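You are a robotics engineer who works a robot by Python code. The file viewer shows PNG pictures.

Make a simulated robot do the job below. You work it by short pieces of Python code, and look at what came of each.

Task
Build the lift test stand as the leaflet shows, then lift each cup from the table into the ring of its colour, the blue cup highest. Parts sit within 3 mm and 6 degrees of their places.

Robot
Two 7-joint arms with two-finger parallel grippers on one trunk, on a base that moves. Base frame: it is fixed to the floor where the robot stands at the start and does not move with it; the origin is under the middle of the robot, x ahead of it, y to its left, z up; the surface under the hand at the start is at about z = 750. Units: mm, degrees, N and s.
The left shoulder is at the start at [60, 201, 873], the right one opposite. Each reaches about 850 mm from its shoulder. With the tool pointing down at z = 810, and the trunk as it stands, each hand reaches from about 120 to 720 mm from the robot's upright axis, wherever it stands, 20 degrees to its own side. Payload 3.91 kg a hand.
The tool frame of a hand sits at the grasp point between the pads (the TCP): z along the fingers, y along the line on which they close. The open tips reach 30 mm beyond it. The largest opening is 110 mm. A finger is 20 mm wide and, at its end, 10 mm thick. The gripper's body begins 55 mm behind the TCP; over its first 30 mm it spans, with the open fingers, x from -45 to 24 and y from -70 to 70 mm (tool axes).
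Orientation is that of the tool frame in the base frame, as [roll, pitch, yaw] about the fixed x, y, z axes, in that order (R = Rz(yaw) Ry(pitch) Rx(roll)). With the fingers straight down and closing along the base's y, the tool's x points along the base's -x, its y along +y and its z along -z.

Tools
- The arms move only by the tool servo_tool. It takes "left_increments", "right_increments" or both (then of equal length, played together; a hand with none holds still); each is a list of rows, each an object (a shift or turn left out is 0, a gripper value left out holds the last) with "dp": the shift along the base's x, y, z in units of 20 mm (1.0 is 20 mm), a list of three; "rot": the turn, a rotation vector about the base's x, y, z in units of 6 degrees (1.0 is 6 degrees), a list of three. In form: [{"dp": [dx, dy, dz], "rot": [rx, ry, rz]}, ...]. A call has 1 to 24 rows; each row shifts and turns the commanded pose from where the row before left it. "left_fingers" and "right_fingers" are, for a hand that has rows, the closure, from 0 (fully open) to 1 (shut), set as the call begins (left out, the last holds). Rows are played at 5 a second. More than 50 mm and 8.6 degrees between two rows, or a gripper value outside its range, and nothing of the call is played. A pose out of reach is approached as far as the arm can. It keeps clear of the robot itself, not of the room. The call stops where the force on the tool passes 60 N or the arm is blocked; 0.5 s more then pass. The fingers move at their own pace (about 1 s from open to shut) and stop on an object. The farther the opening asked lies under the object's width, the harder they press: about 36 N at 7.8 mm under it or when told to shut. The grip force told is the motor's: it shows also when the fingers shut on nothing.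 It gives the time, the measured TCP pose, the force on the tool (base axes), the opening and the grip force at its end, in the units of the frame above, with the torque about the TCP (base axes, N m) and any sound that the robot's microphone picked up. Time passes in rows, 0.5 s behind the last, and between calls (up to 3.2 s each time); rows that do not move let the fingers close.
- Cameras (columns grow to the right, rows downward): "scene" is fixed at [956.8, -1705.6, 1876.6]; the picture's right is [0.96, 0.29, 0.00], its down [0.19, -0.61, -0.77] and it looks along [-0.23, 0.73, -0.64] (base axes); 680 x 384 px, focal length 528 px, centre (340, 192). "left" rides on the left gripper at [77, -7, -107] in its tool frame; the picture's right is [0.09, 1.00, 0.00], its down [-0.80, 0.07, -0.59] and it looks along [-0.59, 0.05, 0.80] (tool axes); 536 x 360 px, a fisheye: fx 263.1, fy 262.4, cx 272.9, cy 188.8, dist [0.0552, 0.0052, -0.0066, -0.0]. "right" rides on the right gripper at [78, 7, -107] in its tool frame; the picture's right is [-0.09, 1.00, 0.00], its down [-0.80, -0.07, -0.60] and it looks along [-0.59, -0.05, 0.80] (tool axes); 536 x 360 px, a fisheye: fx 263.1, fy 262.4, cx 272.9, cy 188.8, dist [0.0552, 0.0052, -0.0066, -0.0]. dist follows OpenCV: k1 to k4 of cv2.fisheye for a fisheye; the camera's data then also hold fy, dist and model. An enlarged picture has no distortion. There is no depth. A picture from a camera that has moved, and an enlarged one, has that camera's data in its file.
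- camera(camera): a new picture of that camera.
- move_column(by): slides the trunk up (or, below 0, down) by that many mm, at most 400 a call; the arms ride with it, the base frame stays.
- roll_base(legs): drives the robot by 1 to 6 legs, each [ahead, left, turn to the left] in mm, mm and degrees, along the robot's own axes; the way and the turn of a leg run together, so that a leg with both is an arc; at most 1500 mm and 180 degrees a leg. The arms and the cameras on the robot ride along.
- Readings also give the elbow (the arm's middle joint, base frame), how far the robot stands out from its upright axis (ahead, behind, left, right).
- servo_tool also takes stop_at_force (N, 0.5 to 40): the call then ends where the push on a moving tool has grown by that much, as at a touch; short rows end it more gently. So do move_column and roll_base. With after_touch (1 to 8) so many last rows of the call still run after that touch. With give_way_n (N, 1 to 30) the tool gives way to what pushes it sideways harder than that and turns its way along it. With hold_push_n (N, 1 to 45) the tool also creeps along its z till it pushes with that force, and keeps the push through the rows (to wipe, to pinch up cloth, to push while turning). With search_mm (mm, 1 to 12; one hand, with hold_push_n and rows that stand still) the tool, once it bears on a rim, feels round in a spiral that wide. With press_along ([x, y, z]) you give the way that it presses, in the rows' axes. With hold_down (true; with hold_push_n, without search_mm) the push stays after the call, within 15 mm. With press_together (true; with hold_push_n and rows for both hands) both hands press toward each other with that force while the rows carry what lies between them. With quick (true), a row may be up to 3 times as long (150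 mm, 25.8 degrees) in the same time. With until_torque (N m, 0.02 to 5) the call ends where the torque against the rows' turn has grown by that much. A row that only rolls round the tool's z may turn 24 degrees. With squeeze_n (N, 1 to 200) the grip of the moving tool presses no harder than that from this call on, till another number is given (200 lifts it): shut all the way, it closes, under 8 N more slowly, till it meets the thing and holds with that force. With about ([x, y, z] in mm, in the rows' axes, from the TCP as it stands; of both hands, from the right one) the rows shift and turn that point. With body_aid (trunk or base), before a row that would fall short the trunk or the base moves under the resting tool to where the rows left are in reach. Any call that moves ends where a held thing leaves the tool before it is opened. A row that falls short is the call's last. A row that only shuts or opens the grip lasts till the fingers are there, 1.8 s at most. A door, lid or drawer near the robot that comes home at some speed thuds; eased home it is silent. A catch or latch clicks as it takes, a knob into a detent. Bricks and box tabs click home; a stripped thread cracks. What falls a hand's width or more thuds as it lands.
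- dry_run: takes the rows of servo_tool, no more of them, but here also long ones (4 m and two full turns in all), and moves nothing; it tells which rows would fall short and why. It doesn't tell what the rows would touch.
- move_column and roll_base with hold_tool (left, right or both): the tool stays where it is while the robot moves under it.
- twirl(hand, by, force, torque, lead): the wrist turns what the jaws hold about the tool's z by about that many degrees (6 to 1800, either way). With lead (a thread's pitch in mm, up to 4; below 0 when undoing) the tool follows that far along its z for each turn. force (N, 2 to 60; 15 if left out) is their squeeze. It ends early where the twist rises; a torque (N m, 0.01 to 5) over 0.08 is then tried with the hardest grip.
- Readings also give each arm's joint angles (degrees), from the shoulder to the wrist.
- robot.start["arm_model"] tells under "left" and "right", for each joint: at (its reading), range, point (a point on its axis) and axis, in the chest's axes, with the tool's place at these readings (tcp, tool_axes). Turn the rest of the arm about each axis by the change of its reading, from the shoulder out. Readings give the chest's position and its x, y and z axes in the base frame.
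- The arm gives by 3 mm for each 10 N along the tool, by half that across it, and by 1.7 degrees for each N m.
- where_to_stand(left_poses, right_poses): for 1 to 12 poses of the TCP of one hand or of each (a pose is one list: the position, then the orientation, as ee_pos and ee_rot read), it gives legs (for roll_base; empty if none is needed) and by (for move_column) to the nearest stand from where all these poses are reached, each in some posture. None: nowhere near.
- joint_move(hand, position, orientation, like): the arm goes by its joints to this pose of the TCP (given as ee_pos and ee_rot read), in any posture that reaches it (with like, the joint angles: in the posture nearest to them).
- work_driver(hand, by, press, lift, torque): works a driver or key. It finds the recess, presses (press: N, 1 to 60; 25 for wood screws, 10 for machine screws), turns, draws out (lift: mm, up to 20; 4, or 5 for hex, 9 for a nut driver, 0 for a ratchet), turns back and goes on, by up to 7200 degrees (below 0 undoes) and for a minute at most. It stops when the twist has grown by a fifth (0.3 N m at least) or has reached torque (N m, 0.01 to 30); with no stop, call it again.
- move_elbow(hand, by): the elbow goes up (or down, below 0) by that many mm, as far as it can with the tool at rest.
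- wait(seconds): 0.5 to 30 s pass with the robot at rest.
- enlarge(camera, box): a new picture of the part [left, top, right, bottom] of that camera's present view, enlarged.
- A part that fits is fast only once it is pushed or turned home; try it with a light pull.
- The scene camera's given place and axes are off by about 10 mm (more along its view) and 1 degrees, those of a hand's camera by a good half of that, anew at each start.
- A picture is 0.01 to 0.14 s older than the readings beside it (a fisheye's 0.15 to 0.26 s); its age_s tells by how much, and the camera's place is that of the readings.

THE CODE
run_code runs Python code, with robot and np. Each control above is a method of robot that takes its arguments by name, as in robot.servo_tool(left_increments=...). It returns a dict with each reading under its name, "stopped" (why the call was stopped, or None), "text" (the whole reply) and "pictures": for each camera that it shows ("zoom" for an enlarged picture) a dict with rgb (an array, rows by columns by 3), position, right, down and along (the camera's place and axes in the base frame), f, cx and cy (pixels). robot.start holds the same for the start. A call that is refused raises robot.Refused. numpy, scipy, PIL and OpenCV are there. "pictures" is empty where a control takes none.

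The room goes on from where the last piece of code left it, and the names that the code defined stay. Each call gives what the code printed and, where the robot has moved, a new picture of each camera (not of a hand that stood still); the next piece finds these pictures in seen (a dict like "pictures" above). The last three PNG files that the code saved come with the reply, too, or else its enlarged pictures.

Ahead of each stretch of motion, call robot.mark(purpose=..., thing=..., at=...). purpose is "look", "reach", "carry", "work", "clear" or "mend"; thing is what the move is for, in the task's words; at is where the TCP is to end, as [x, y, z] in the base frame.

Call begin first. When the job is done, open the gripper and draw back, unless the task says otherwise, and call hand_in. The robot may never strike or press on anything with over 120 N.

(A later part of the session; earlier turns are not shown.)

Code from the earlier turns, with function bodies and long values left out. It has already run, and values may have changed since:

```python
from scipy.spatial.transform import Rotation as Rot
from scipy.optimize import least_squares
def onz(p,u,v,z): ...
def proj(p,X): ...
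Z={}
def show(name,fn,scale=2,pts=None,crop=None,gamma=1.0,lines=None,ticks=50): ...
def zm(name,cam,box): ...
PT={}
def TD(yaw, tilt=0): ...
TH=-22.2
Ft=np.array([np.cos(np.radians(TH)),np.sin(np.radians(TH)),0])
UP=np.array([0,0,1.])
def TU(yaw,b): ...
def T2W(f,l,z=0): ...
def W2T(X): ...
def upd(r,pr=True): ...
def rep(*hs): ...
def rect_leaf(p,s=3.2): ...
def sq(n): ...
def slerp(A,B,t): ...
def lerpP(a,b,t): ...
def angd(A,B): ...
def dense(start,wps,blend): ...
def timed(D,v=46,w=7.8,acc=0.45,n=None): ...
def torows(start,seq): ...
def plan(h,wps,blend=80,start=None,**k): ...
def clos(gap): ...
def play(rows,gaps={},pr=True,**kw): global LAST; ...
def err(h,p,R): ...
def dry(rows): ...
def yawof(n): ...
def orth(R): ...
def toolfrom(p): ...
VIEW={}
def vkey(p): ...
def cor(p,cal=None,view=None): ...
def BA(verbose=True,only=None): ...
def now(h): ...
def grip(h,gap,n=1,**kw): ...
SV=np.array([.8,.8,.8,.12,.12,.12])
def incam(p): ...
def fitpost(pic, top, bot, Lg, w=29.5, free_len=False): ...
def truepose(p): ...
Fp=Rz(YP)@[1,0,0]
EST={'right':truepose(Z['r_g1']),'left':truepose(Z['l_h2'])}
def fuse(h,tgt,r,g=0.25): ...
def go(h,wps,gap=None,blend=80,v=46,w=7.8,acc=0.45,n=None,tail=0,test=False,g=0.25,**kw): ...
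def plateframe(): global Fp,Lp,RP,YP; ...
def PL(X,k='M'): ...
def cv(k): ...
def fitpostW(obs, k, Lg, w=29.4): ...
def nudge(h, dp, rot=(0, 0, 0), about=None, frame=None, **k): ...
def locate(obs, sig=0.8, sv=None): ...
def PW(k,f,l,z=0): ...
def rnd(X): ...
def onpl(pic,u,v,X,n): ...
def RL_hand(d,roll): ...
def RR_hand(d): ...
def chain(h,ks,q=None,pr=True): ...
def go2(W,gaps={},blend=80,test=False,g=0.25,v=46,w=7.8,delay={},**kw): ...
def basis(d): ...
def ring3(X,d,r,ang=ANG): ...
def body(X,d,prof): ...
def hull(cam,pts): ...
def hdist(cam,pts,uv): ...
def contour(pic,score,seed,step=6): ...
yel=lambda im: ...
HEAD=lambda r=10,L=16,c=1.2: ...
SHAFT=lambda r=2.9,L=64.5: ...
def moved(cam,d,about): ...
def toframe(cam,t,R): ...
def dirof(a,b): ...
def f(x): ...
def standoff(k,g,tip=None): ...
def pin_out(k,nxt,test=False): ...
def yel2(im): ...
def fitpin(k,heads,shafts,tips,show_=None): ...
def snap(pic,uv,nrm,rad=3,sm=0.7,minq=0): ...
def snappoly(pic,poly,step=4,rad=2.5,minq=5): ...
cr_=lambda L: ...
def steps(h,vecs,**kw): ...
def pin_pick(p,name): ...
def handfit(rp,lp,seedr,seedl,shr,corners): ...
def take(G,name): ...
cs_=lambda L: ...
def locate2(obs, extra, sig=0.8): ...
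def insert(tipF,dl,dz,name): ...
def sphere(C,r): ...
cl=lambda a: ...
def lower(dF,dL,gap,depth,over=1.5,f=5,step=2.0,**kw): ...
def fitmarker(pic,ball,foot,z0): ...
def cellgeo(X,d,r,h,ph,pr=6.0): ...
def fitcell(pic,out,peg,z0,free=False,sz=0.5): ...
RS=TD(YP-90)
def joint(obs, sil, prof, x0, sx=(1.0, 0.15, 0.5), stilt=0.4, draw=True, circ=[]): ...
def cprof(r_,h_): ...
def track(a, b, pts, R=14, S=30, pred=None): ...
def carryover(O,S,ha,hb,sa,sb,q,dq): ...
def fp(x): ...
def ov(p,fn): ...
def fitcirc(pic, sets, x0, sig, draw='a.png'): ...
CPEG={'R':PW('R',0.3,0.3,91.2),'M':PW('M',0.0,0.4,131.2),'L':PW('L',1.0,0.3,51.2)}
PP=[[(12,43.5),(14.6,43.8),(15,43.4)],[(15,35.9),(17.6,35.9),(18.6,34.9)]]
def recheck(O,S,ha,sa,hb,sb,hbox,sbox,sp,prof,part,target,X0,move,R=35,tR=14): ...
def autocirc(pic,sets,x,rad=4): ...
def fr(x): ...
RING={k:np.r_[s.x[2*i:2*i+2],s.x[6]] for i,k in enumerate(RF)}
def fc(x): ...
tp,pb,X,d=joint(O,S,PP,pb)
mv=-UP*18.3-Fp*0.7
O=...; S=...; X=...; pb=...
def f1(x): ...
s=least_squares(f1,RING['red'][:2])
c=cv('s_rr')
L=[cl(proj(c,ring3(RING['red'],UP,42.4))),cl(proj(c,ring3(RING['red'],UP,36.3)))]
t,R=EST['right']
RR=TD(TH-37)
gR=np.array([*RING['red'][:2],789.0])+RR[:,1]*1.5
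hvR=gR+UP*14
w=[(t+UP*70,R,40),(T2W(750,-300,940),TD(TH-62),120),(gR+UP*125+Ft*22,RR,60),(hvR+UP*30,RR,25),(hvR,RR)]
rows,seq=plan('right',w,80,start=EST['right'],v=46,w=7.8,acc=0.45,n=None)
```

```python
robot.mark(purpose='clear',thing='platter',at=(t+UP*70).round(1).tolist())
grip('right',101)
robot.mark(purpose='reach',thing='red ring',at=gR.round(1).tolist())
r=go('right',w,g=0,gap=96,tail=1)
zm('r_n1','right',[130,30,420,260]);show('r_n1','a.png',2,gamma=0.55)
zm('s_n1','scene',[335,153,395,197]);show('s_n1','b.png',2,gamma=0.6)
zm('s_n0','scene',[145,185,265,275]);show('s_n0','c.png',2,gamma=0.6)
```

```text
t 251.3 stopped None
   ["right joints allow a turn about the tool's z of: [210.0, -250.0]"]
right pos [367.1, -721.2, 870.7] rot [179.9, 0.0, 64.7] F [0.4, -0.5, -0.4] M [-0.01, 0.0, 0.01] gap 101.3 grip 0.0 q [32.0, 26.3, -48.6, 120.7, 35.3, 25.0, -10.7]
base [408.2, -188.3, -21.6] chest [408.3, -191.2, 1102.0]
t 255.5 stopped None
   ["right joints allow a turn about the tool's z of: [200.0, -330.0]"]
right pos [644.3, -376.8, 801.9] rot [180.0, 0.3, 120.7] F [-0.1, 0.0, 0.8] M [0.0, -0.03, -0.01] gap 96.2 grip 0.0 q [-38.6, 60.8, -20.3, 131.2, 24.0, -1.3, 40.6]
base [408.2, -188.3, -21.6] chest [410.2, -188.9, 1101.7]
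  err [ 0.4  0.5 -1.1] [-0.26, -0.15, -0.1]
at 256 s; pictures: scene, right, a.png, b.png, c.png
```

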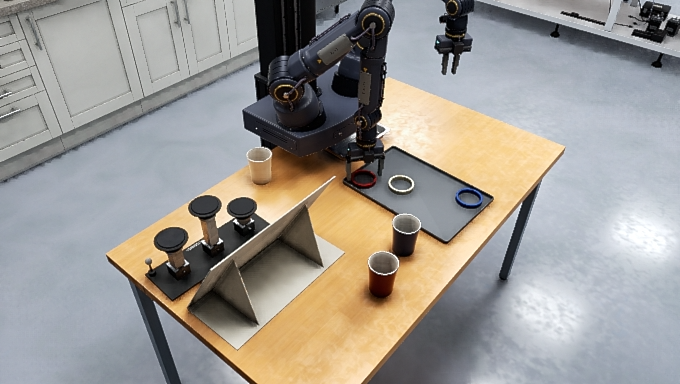

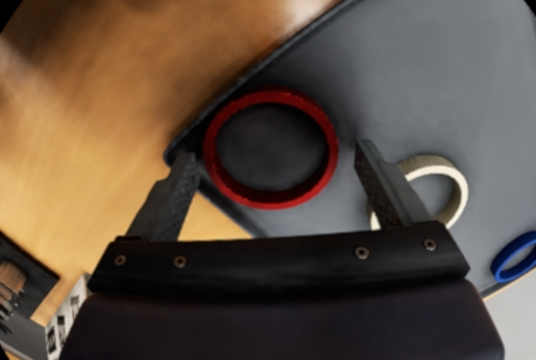

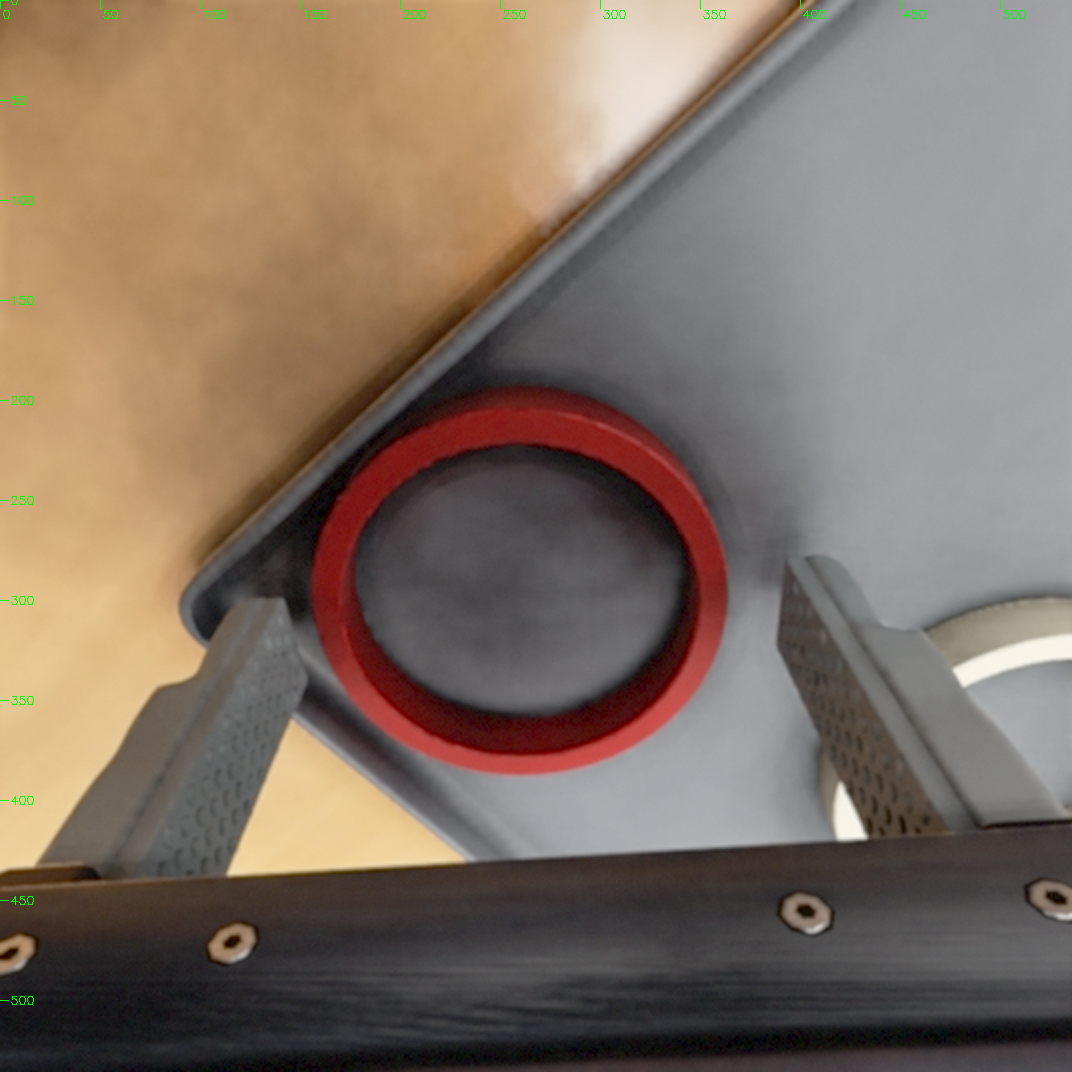

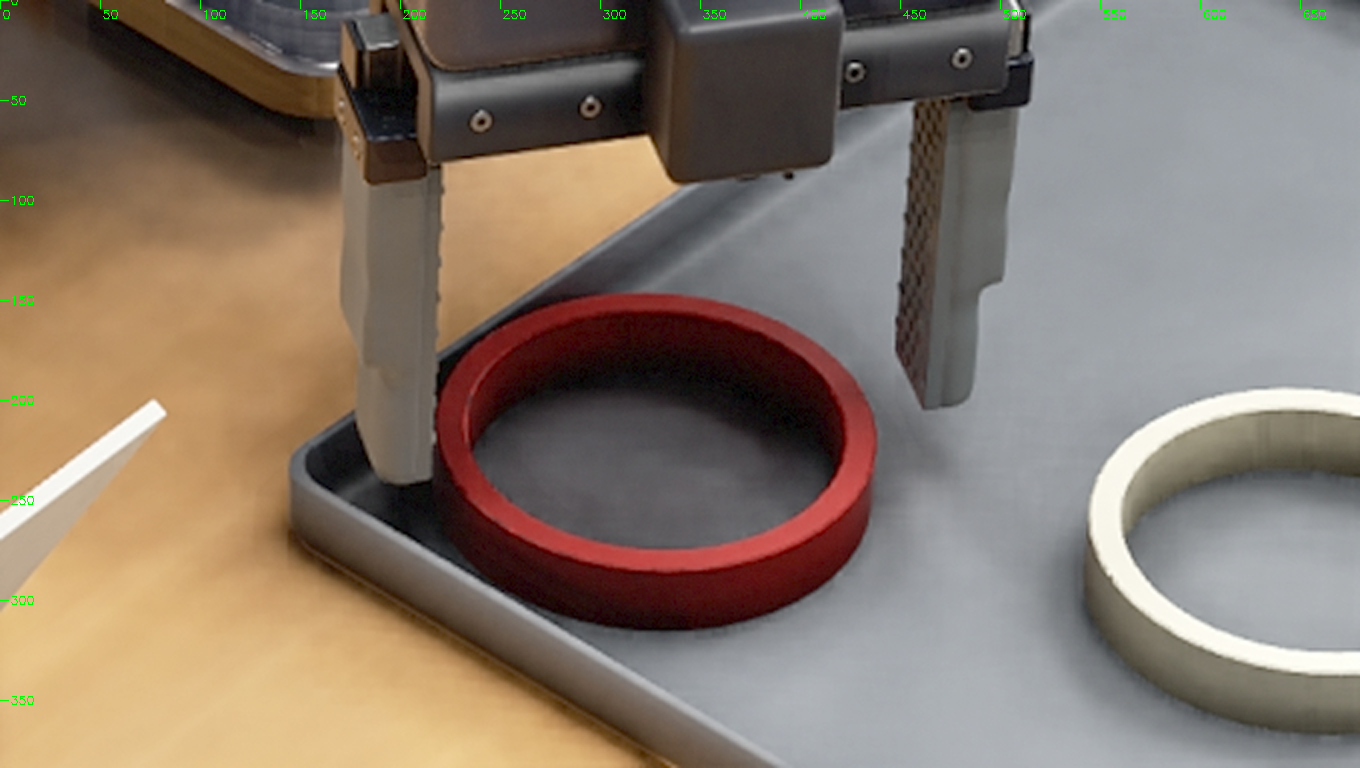

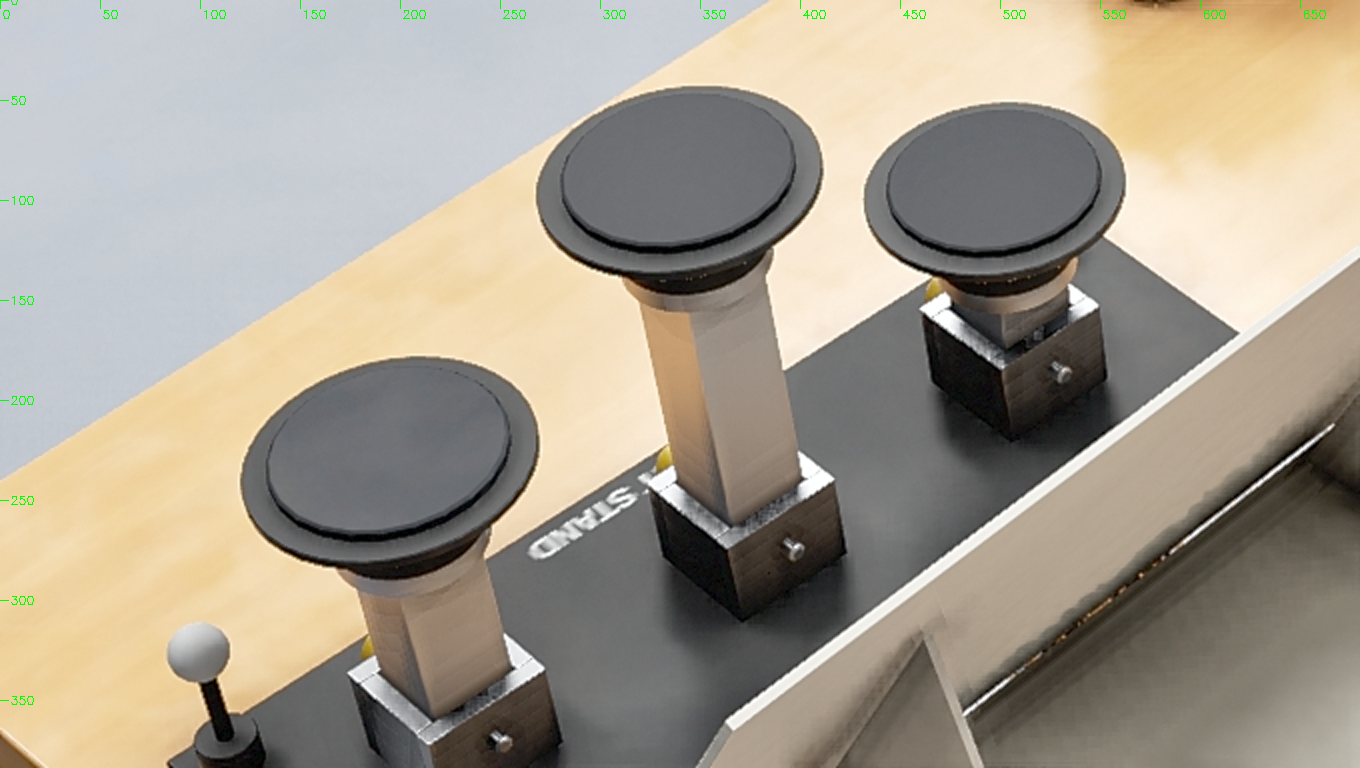

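```python
x=fitcirc('r_n1',[(15,42.4,[(520,407),(520,775),(312,590),(728,585),(375,718),(668,715)]),(15,36.3,[(520,444),(520,755),(345,592),(697,588)]),(0.3,42.4,[(520,385)])],[0,0,48.7],[5,5,1.0,.3,.2,.2,.2])
ci=incam(Z['r_n1']);zr=x[2]-10
print([onz(ci,u/2,v/2,zr).round(1)[:2] for u,v in((194,608),(260,541),(400,412),(600,226),(205,632),(320,724),(470,848))])
```

```text
in tool [-1.37, -2.83, 49.05, -0.03, 42.38, 36.23, 42.42] [0.4, 1.1, 0.8, 0.5, -1.0, -2.4, -0.8, 1.0, -0.7, 0.5, 0.1, -0.3, -0.6, 0.3, -0.1, -0.1, -0.3, 0.1]
[array([  4.4, -72.1]), array([ 18.1, -53.6]), array([ 40.5, -20.9]), array([66.3, 16.3]), array([ -1.6, -71.7]), array([-28.5, -52.9]), array([-73. , -23.1])]
at 256 s; pictures: a.png
```

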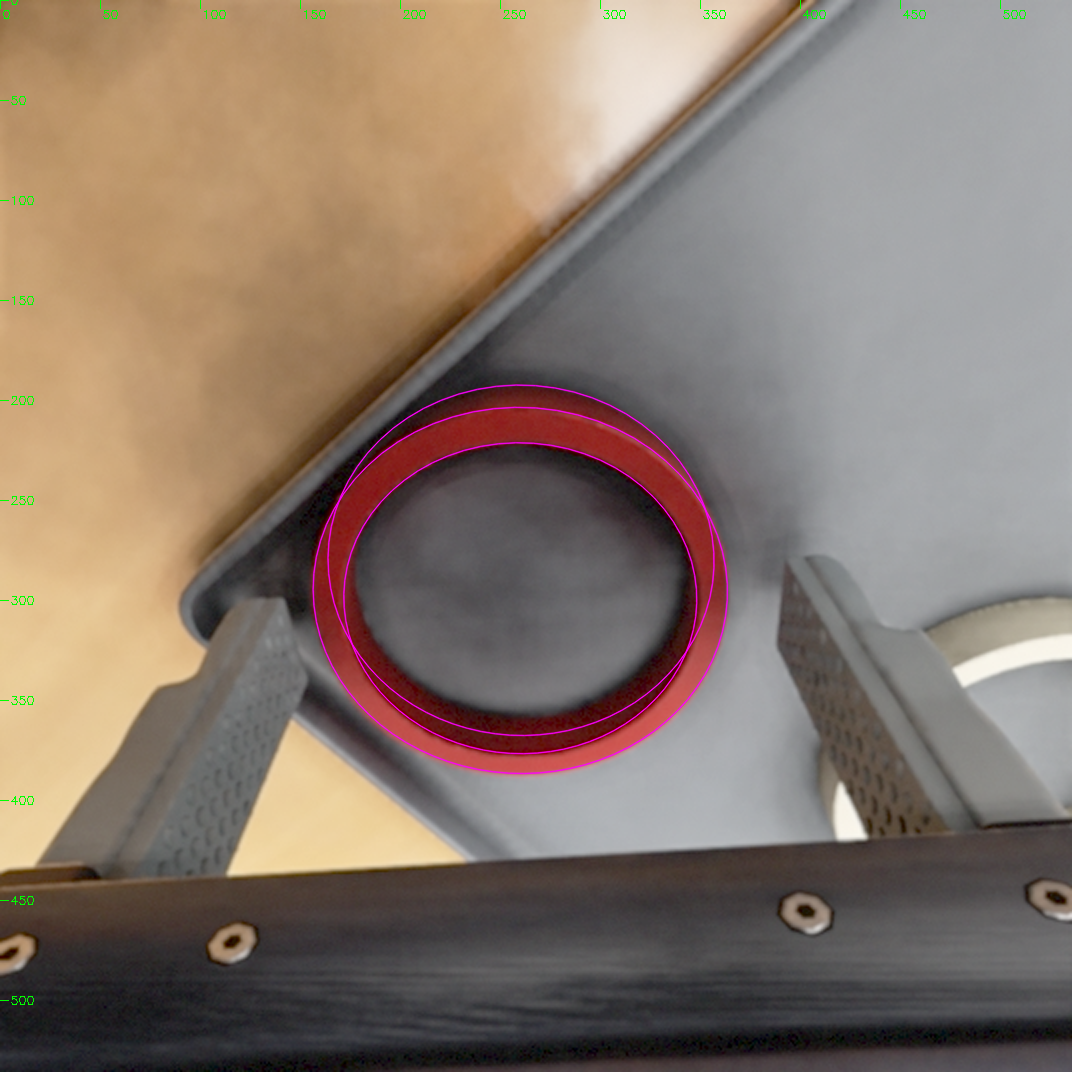

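```python
t,R=EST['right'];sh=R@np.array([-1.2,-0.4,0])
mv=sh-UP*13.5
r=steps('right',[sh*0.7-UP*3,sh*0.3-UP*4,-UP*4,-UP*2.5],stop_at_force=5)
if not r['stopped']:
    EST['right']=(t+mv,R)
    grip('right',0)
zm('r_n2','right',[180,70,370,240]);show('r_n2','a.png',2,gamma=0.55)
```

```text
t 256.8 stopped None
   ["right joints allow a turn about the tool's z of: [200.0, -330.0]"]
right pos [644.6, -378.6, 789.2] rot [180.0, 0.3, 120.7] F [0.1, 0.2, 0.7] M [0.01, 0.03, -0.03] gap 96.2 grip 0.0 q [-36.2, 63.2, -19.1, 130.1, 23.6, -3.4, 40.2]
base [408.3, -188.3, -21.6] chest [410.2, -188.9, 1101.7]
  moved [  1.2  -0.8 -13.8] of [  0.8  -1.  -13.5]
t 258.1 stopped None
   ["right joints allow a turn about the tool's z of: [200.0, -330.0]"]
right pos [643.4, -378.7, 788.6] rot [-179.7, 0.3, 120.7] F [0.0, -0.6, -0.5] M [0.01, -0.01, -0.04] gap 83.7 grip 35.7 q [-36.4, 63.4, -19.2, 129.8, 23.7, -3.0, 40.3]
base [408.3, -188.3, -21.6] chest [410.3, -188.9, 1101.7]
at 258 s; pictures: scene, right, a.png
```

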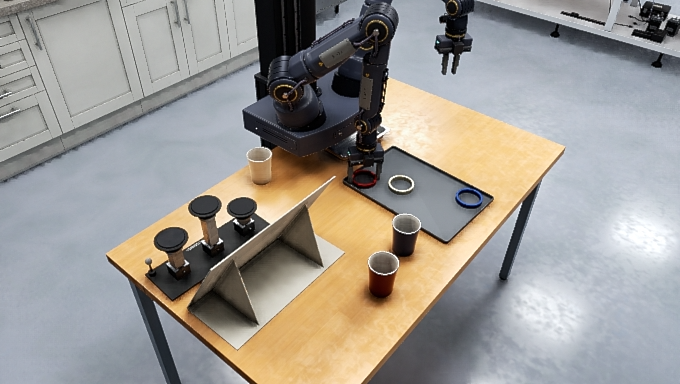

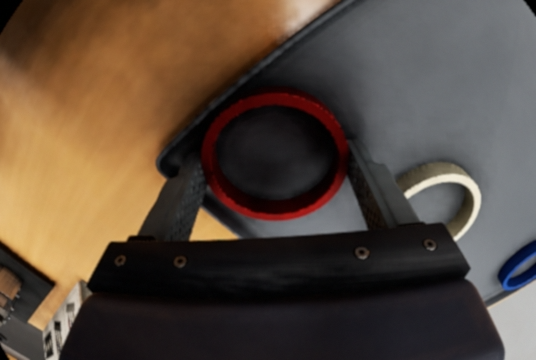

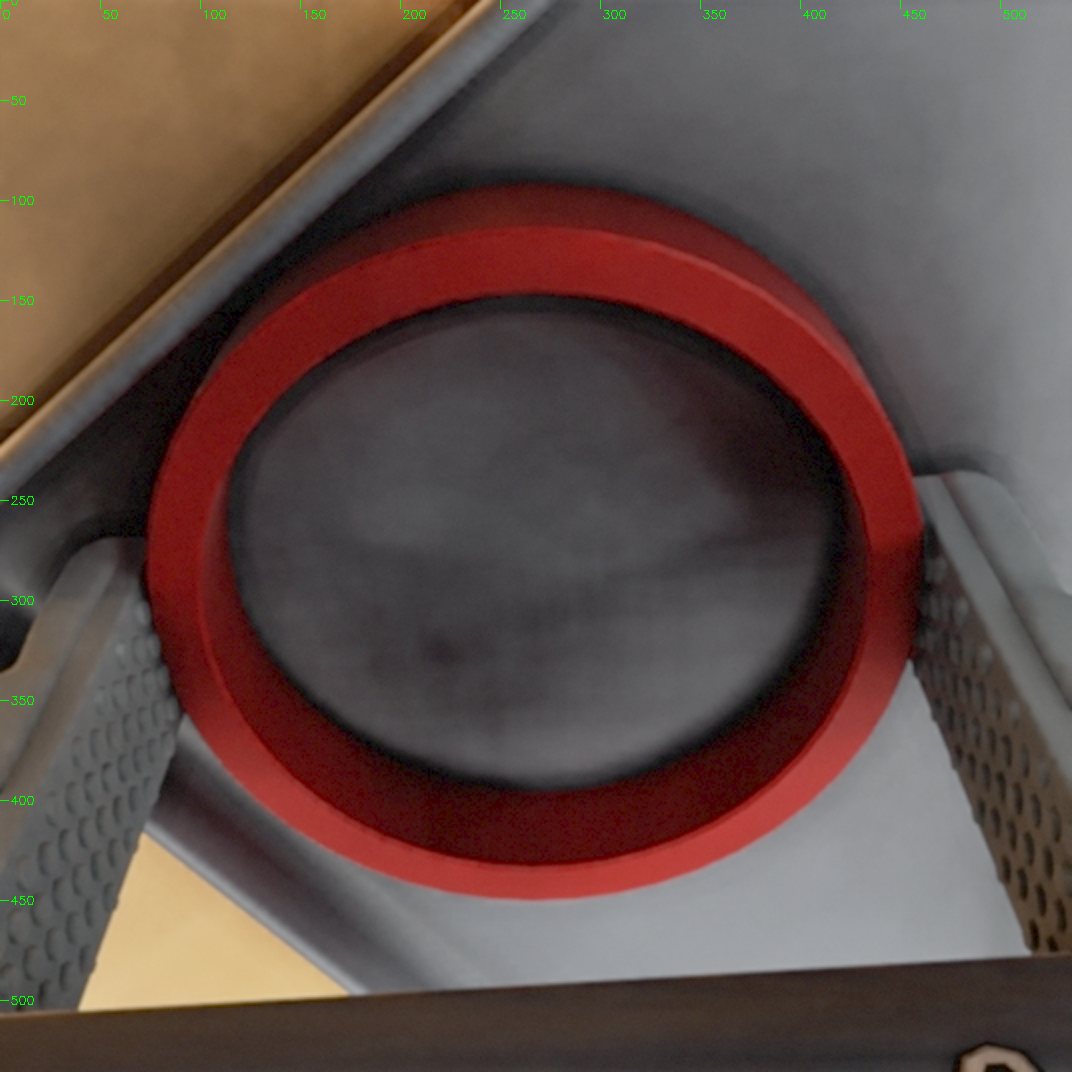

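```python
x=fitcirc('r_n2',[(15,42.4,[(540,225),(540,900),(147,560),(923,560),(290,300),(785,300),(290,825),(790,818)]),(15,36.3,[(540,294),(540,866),(203,575),(869,570)]),(0.3,42.4,[(540,182)])],[0,0,35.5],[5,.5,1.0,.3,.1,.1,.1])
rb=x[:3].copy()
zm('s_n2','scene',[148,215,198,262]);zm('s_n3','scene',[180,186,230,230]);zm('s_n4','scene',[218,188,268,228])
ZP={'L':19+22.0,'M':99+22.0,'R':59+22.0}
def fitplat(pic,k,z=None):
    c=cv(pic);x=np.zeros(2);z=ZP[k] if z is None else z
    for it in range(3):
        X=PW(k,x[0],x[1],z);pts=[]
        uv=hull(c,body(X,UP,PP[0]))[1];cen=uv.mean(0);n=(uv-cen);t_=np.roll(uv,-1,0)-np.roll(uv,1,0);n=np.c_[t_[:,1],-t_[:,0]];n/=np.linalg.norm(n,axis=1)[:,None]
        keep=~((uv[:,1]>cen[1])&(uv[:,0]>cen[0]-0.45*np.ptp(uv[:,0])/2)&(uv[:,0]<cen[0]+0.8*np.ptp(uv[:,0])/2))
        o,Q=snap(pic,uv[keep],n[keep],6 if it==0 else 3);o=o[Q>4]
        s=least_squares(lambda x:hdist(c,body(PW(k,x[0],x[1],z),UP,PP[0]),o),x,loss='soft_l1');x=s.x
    print(k,x.round(2),len(o),'res mean',s.fun.mean().round(2),'sd',s.fun.std().round(2));return PW(k,x[0],x[1],z),o
PLS={}
for p,k in (('s_n2','R'),('s_n3','M'),('s_n4','L')):
    PLS[k],o=fitplat(p,k)
    if k!='M': show(p,{'R':'b.png','L':'c.png'}[k],2,gamma=0.6,lines=[cl(hull(cv(p),body(PLS[k],UP,pr))[1]) for pr in PP],pts=o)
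```

```text
in tool [1.76, 0.13, 33.61, 0.07, 42.42, 36.3, 42.43] [-0.1, -0.3, -0.4, -1.5, 0.8, 1.3, -0.0, 0.2, -1.8, 0.7, 0.4, 1.2, 0.4, 0.4, 0.3, -1.9, 0.2, 0.2, 0.0, 0.3]
R [-0.3  0.6] 60 res mean 0.65 sd 0.44
M [-0.2 -0.1] 60 res mean 0.55 sd 0.4
L [0.  0.5] 60 res mean 0.59 sd 0.44
at 258 s; pictures: a.png, b.png, c.png
```

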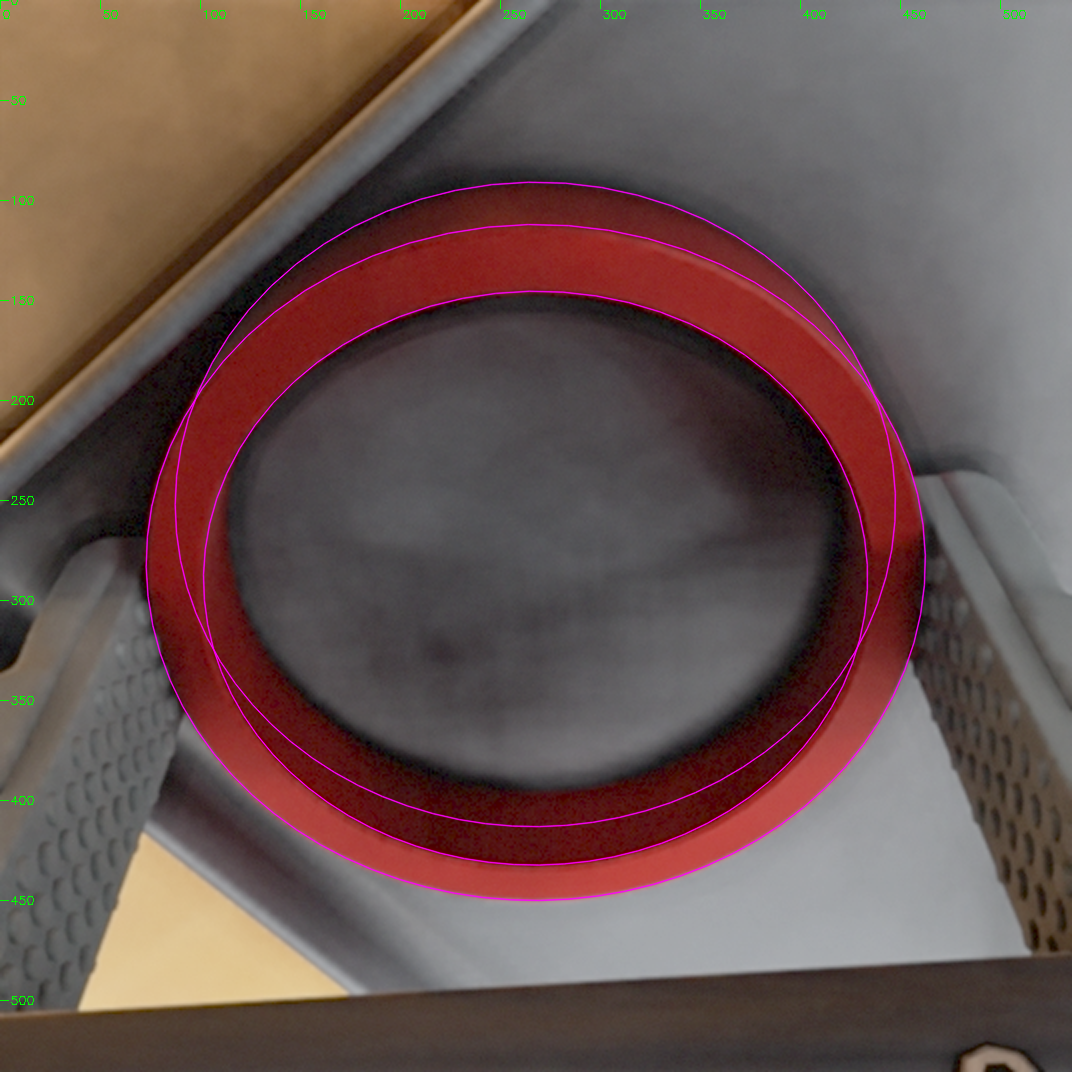

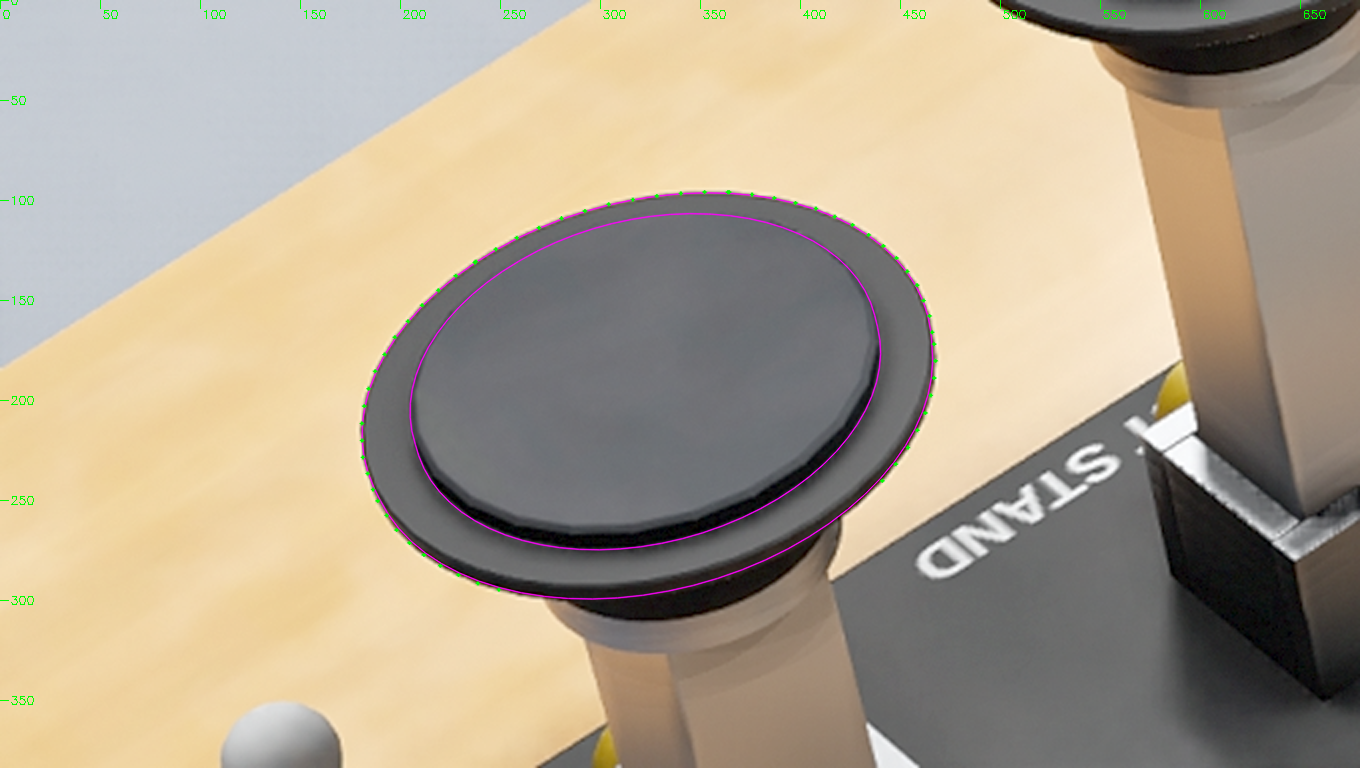

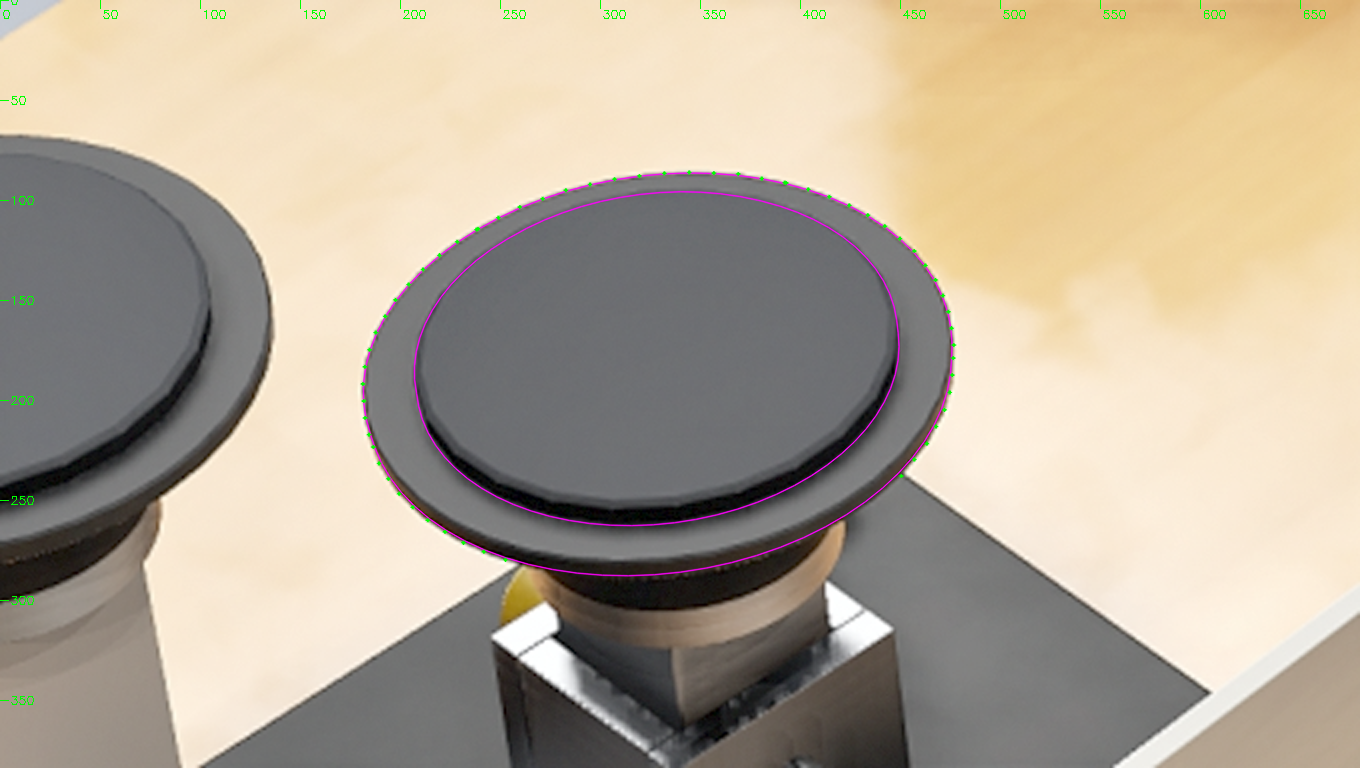

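```python
rb=np.array([1.3,0.1,34.4])
t,R=EST['right']
BOSS={k:PLS[k]+UP*18.6 for k in PLS}
hv=BOSS['R']+UP*7-RS@rb
w=[(t+UP*45,R,25),(t+UP*125+Ft*22,R,60),(T2W(750,-310,965),TD(TH-65),110),(T2W(625,-580,1012),RS,90),(np.array([hv[0],hv[1],1012]),RS,45),(hv,RS)]
rows,seq=plan('right',w,80,start=EST['right'],v=46,w=7.8,acc=0.45,n=None)
print(len(rows),[W2T(s_[0]).round().tolist() for s_ in seq])
go('right',w,test=True)
```

```text
21 [[739.0, -107.0, 800.0], [741.0, -107.0, 830.0], [750.0, -107.0, 874.0], [758.0, -127.0, 913.0], [758.0, -169.0, 930.0], [755.0, -214.0, 941.0], [751.0, -258.0, 952.0], [742.0, -302.0, 961.0], [730.0, -345.0, 970.0], [714.0, -387.0, 978.0], [695.0, -428.0, 986.0], [676.0, -469.0, 993.0], [657.0, -510.0, 1000.0], [641.0, -552.0, 1006.0], [627.0, -596.0, 1010.0], [617.0, -640.0, 1012.0], [610.0, -686.0, 1012.0], [603.0, -731.0, 1010.0], [599.0, -758.0, 978.0], [599.0, -759.0, 948.0], [599.0, -759.0, 938.0]]
21 rows: every row is in reach
at 258 s; pictures: scene
```

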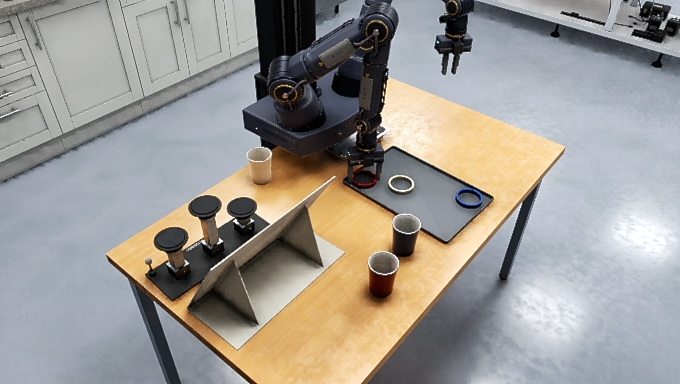

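```python
robot.mark(purpose='carry',thing='red ring onto the right platter',at=(hv-UP*10.6).round(1).tolist())
r=go('right',w,g=0,tail=1)
CMD=(hv.copy(),RS)
zm('r_n5','right',[160,10,390,240]);show('r_n5','a.png',2,gamma=0.55)
zm('s_n5','scene',[140,208,200,262]);show('s_n5','b.png',2,gamma=0.6)
```

```text
t 263.1 stopped None
   ["right joints allow a turn about the tool's z of: [190.0, -180.0]"]
right pos [269.6, -929.5, 938.5] rot [180.0, 0.6, 64.7] F [0.3, -0.3, 0.0] M [0.02, -0.01, -0.02] gap 83.7 grip 36.4 q [52.6, 42.4, -53.3, 66.8, 36.8, 65.1, -7.6]
base [408.2, -188.3, -21.6] chest [408.6, -192.2, 1099.7]
  err [ 2.1 -0.3  1. ] [-0.54, 0.26, -0.08]
at 263 s; pictures: scene, right, a.png, b.png
```

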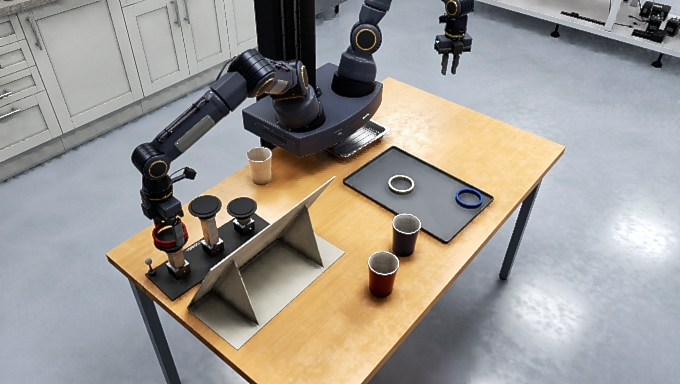

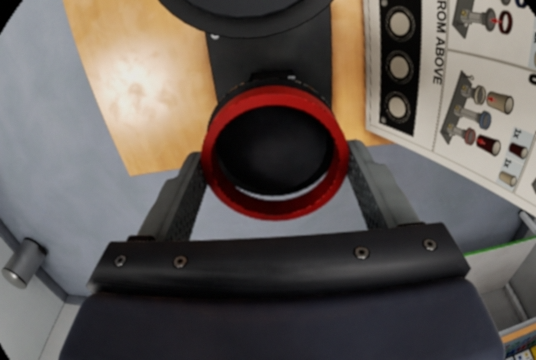

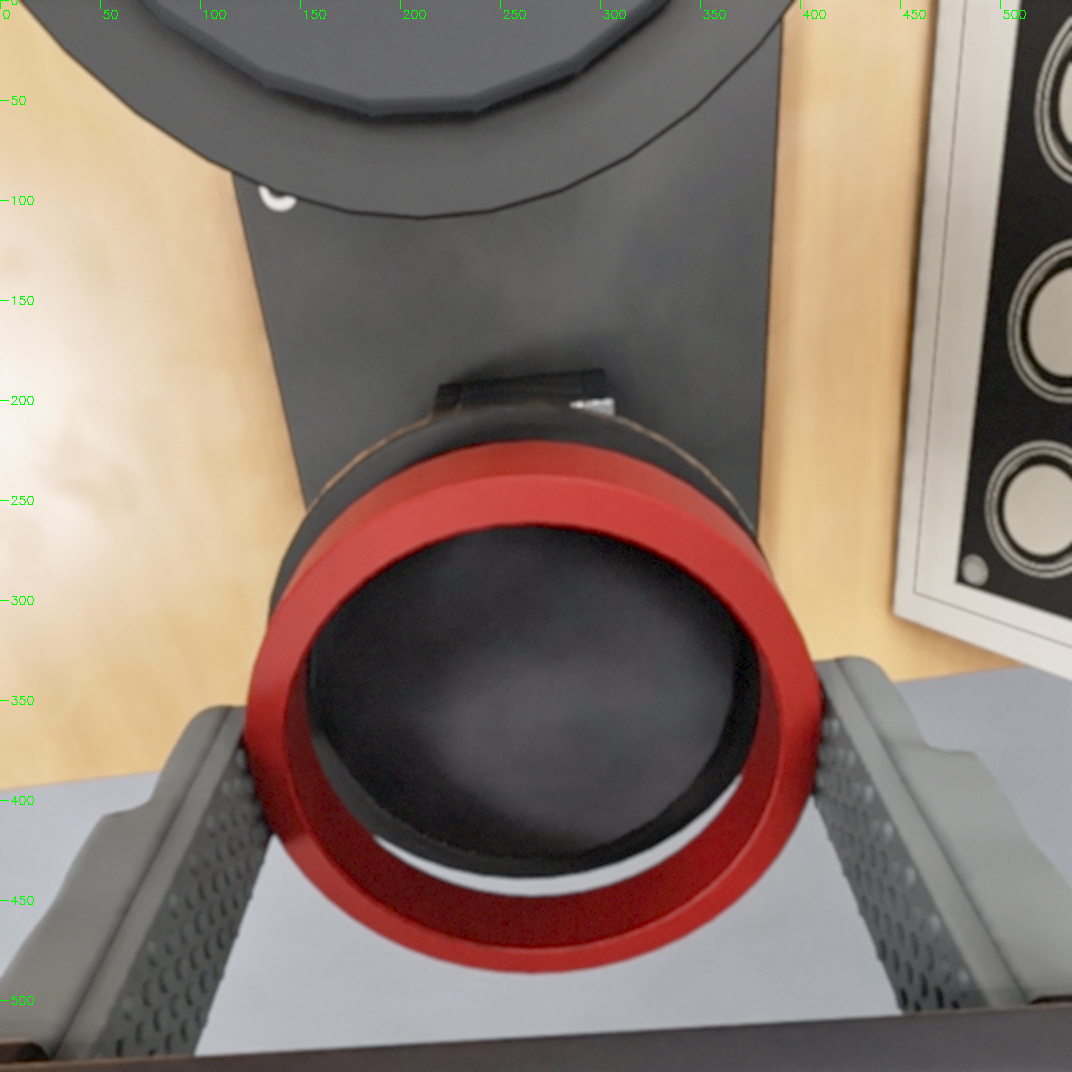

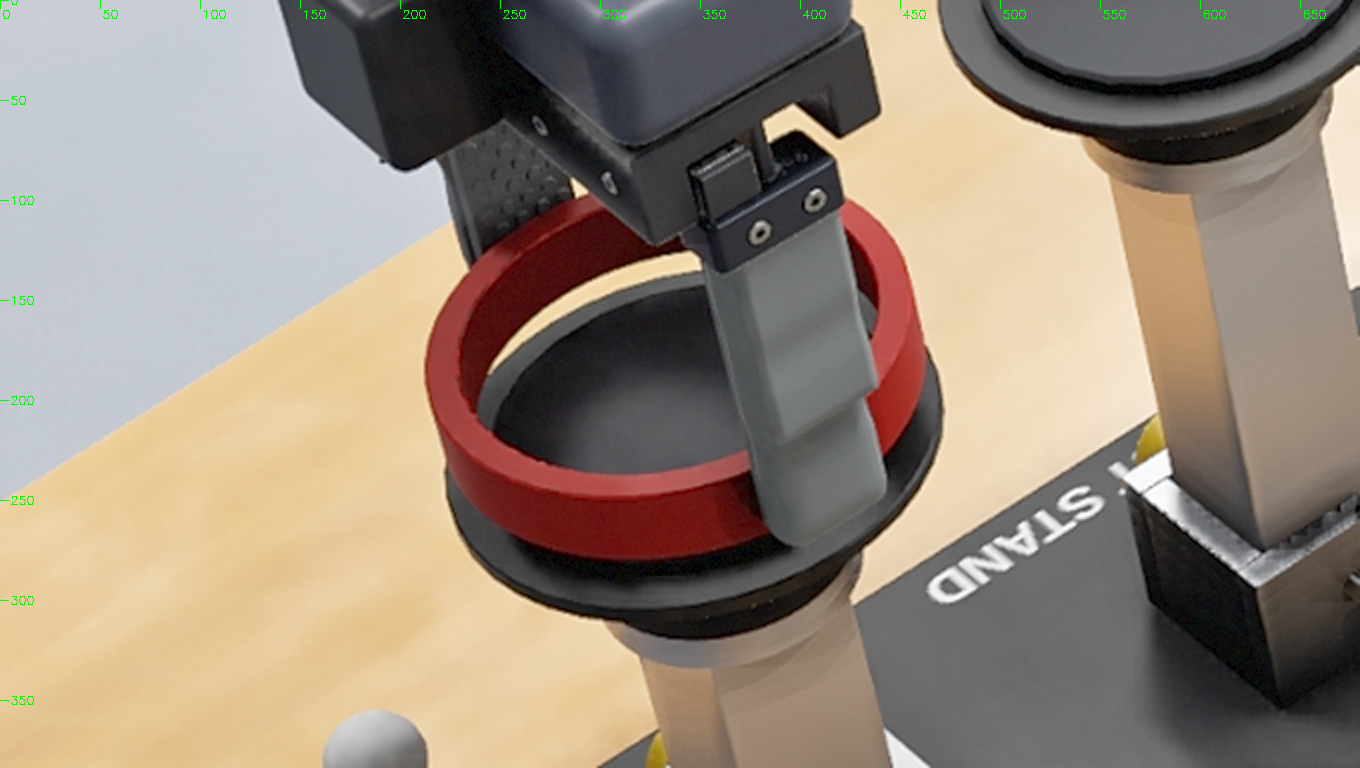

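```python
def joint2(hp,obs,stat,sil,circ,prof,x0,sx=(1.0,0.15,0.7),stilt=0.4,draw=True):
    p0=Z[hp];k=vkey(p0);t0,R0_=toolfrom(p0)
    def wp(x):
        R=Rot.from_rotvec(np.radians(x[3:6])).as_matrix()@R0_;t=t0+x[:3]
        d=np.array([np.sin(np.radians(x[9])),np.sin(np.radians(x[10])),-1.]);d/=np.linalg.norm(d)
        return t+R@x[6:9],R@d
    def cam(p,x): return cor(Z[p],None,{k:x[:6]}) if Z[p]['cam']!='scene' else cv(p)
    def f(x):
        X,d=wp(x);o=[(proj(cam(hp,x),PT[Y] if isinstance(Y,str) else Y)[0]-(u/2,v/2))/0.8 for Y,u,v in obs]
        o+=[hdist(cam(hp,x),B,np.array(q,float)/2)/sg for B,q,sg in stat]
        o+=[hdist(cam(p,x),body(X,d,prof[i]),np.array(q,float)/2)/0.8 for p,i,q in sil]
        o+=[hdist(cam(p,x),ring3(X+d*h,d,r),np.array(q,float)/2)/0.8 for p,h,r,q in circ]
        return np.concatenate(o+[x[:6]/SV,(x[6:9]-x0)/sx,x[9:11]/[stilt,0.3]])
    s=least_squares(f,np.r_[np.zeros(6),x0,0,0],loss='soft_l1',f_scale=1.5);x=s.x;VIEW[k]=x[:6];X,d=wp(x)
    print('view',np.round(x[:6],2).tolist(),'in tool',np.round(x[6:],2).tolist(),'\nres',np.round(s.fun,1).tolist())
    if draw:
        pics=[hp]
        for p in [q[0] for q in sil]+[q[0] for q in circ]:
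            if p not in pics: pics.append(p)
        for p,fn in zip(pics,('a.png','b.png','c.png')):
            show(p,fn,2,gamma=0.55,lines=[cl(hull(cam(p,x),body(X,d,pr))[1]) for pr in prof]+[cl(proj(cam(p,x),ring3(X+d*h,d,r))) for q,h,r,_ in circ if q==p]+[cl(hull(cam(p,x),B)[1]) for B,_,_ in stat],pts=[proj(cam(p,x),PT[Y] if isinstance(Y,str) else Y)[0] for Y,u,v in obs] if p==hp else None)
    return truepose(p0),x[6:9],X,d
RPF=[[(0,42.2),(0.5,42.7),(14.5,42.7),(15,42.2)]]
PP=[[(12,43.6),(14.6,43.95),(15,43.55)],PP[1]]
FL={k:body(PLS[k],UP,PP[0]) for k in PLS}
ST_=[(FL['R'],[(400,429),(320,489),(680,449),(745,511),(535,877),(440,865),(640,851)],0.8),(ring3(PLS['M']+UP*14.6,UP,43.9),[(420,217),(140,115),(700,105)],2.5)]
S=[('r_n5',0,[(535,440),(535,973),(247,725),(822,715),(330,897),(745,890)]),('s_n5',0,[(425,370),(441,452),(640,561),(520,538),(926,365),(560,201),(880,225)])]
C_=[('r_n5',15,36.5,[(535,524),(535,948),(287,730),(783,725)]),('r_n5',0,36.5,[(535,896)]),('s_n5',15,36.5,[(459,365),(620,475)])]
tp,rb,X,d=joint2('r_n5',[(PW('R',22,22),613,398)],ST_,S,C_,RPF,rb);off=(X-BOSS['R'])@RP;print(off.round(2),np.degrees(d@RP).round(2))
print('commanded',((CMD[0]+tp[1]@rb-BOSS['R'])@RP).round(2))
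```

```text
view [0.37, -1.18, 1.19, -0.02, 0.02, 0.04] in tool [1.6, 0.18, 33.74, -0.04, 0.17] 
res [-0.2, -0.3, 0.8, 1.7, 0.7, 1.7, 0.4, 0.9, -0.5, -0.1, -0.2, 0.5, -0.1, 0.3, -1.2, -1.4, -1.3, -1.4, -1.9, -0.3, 1.0, -0.1, 0.5, 2.5, -0.5, -1.8, 0.0, 0.2, 0.8, 2.1, -0.9, -1.2, 0.5, -1.5, 1.5, -0.2, 0.1, 0.3, 0.3, 0.5, -0.9, -0.1, 0.6]
[ 1.6 -0.6  9.3] [ 0.2  0.4 57.3]
commanded [0.1 0.  7.7]
at 263 s; pictures: a.png, b.png
```

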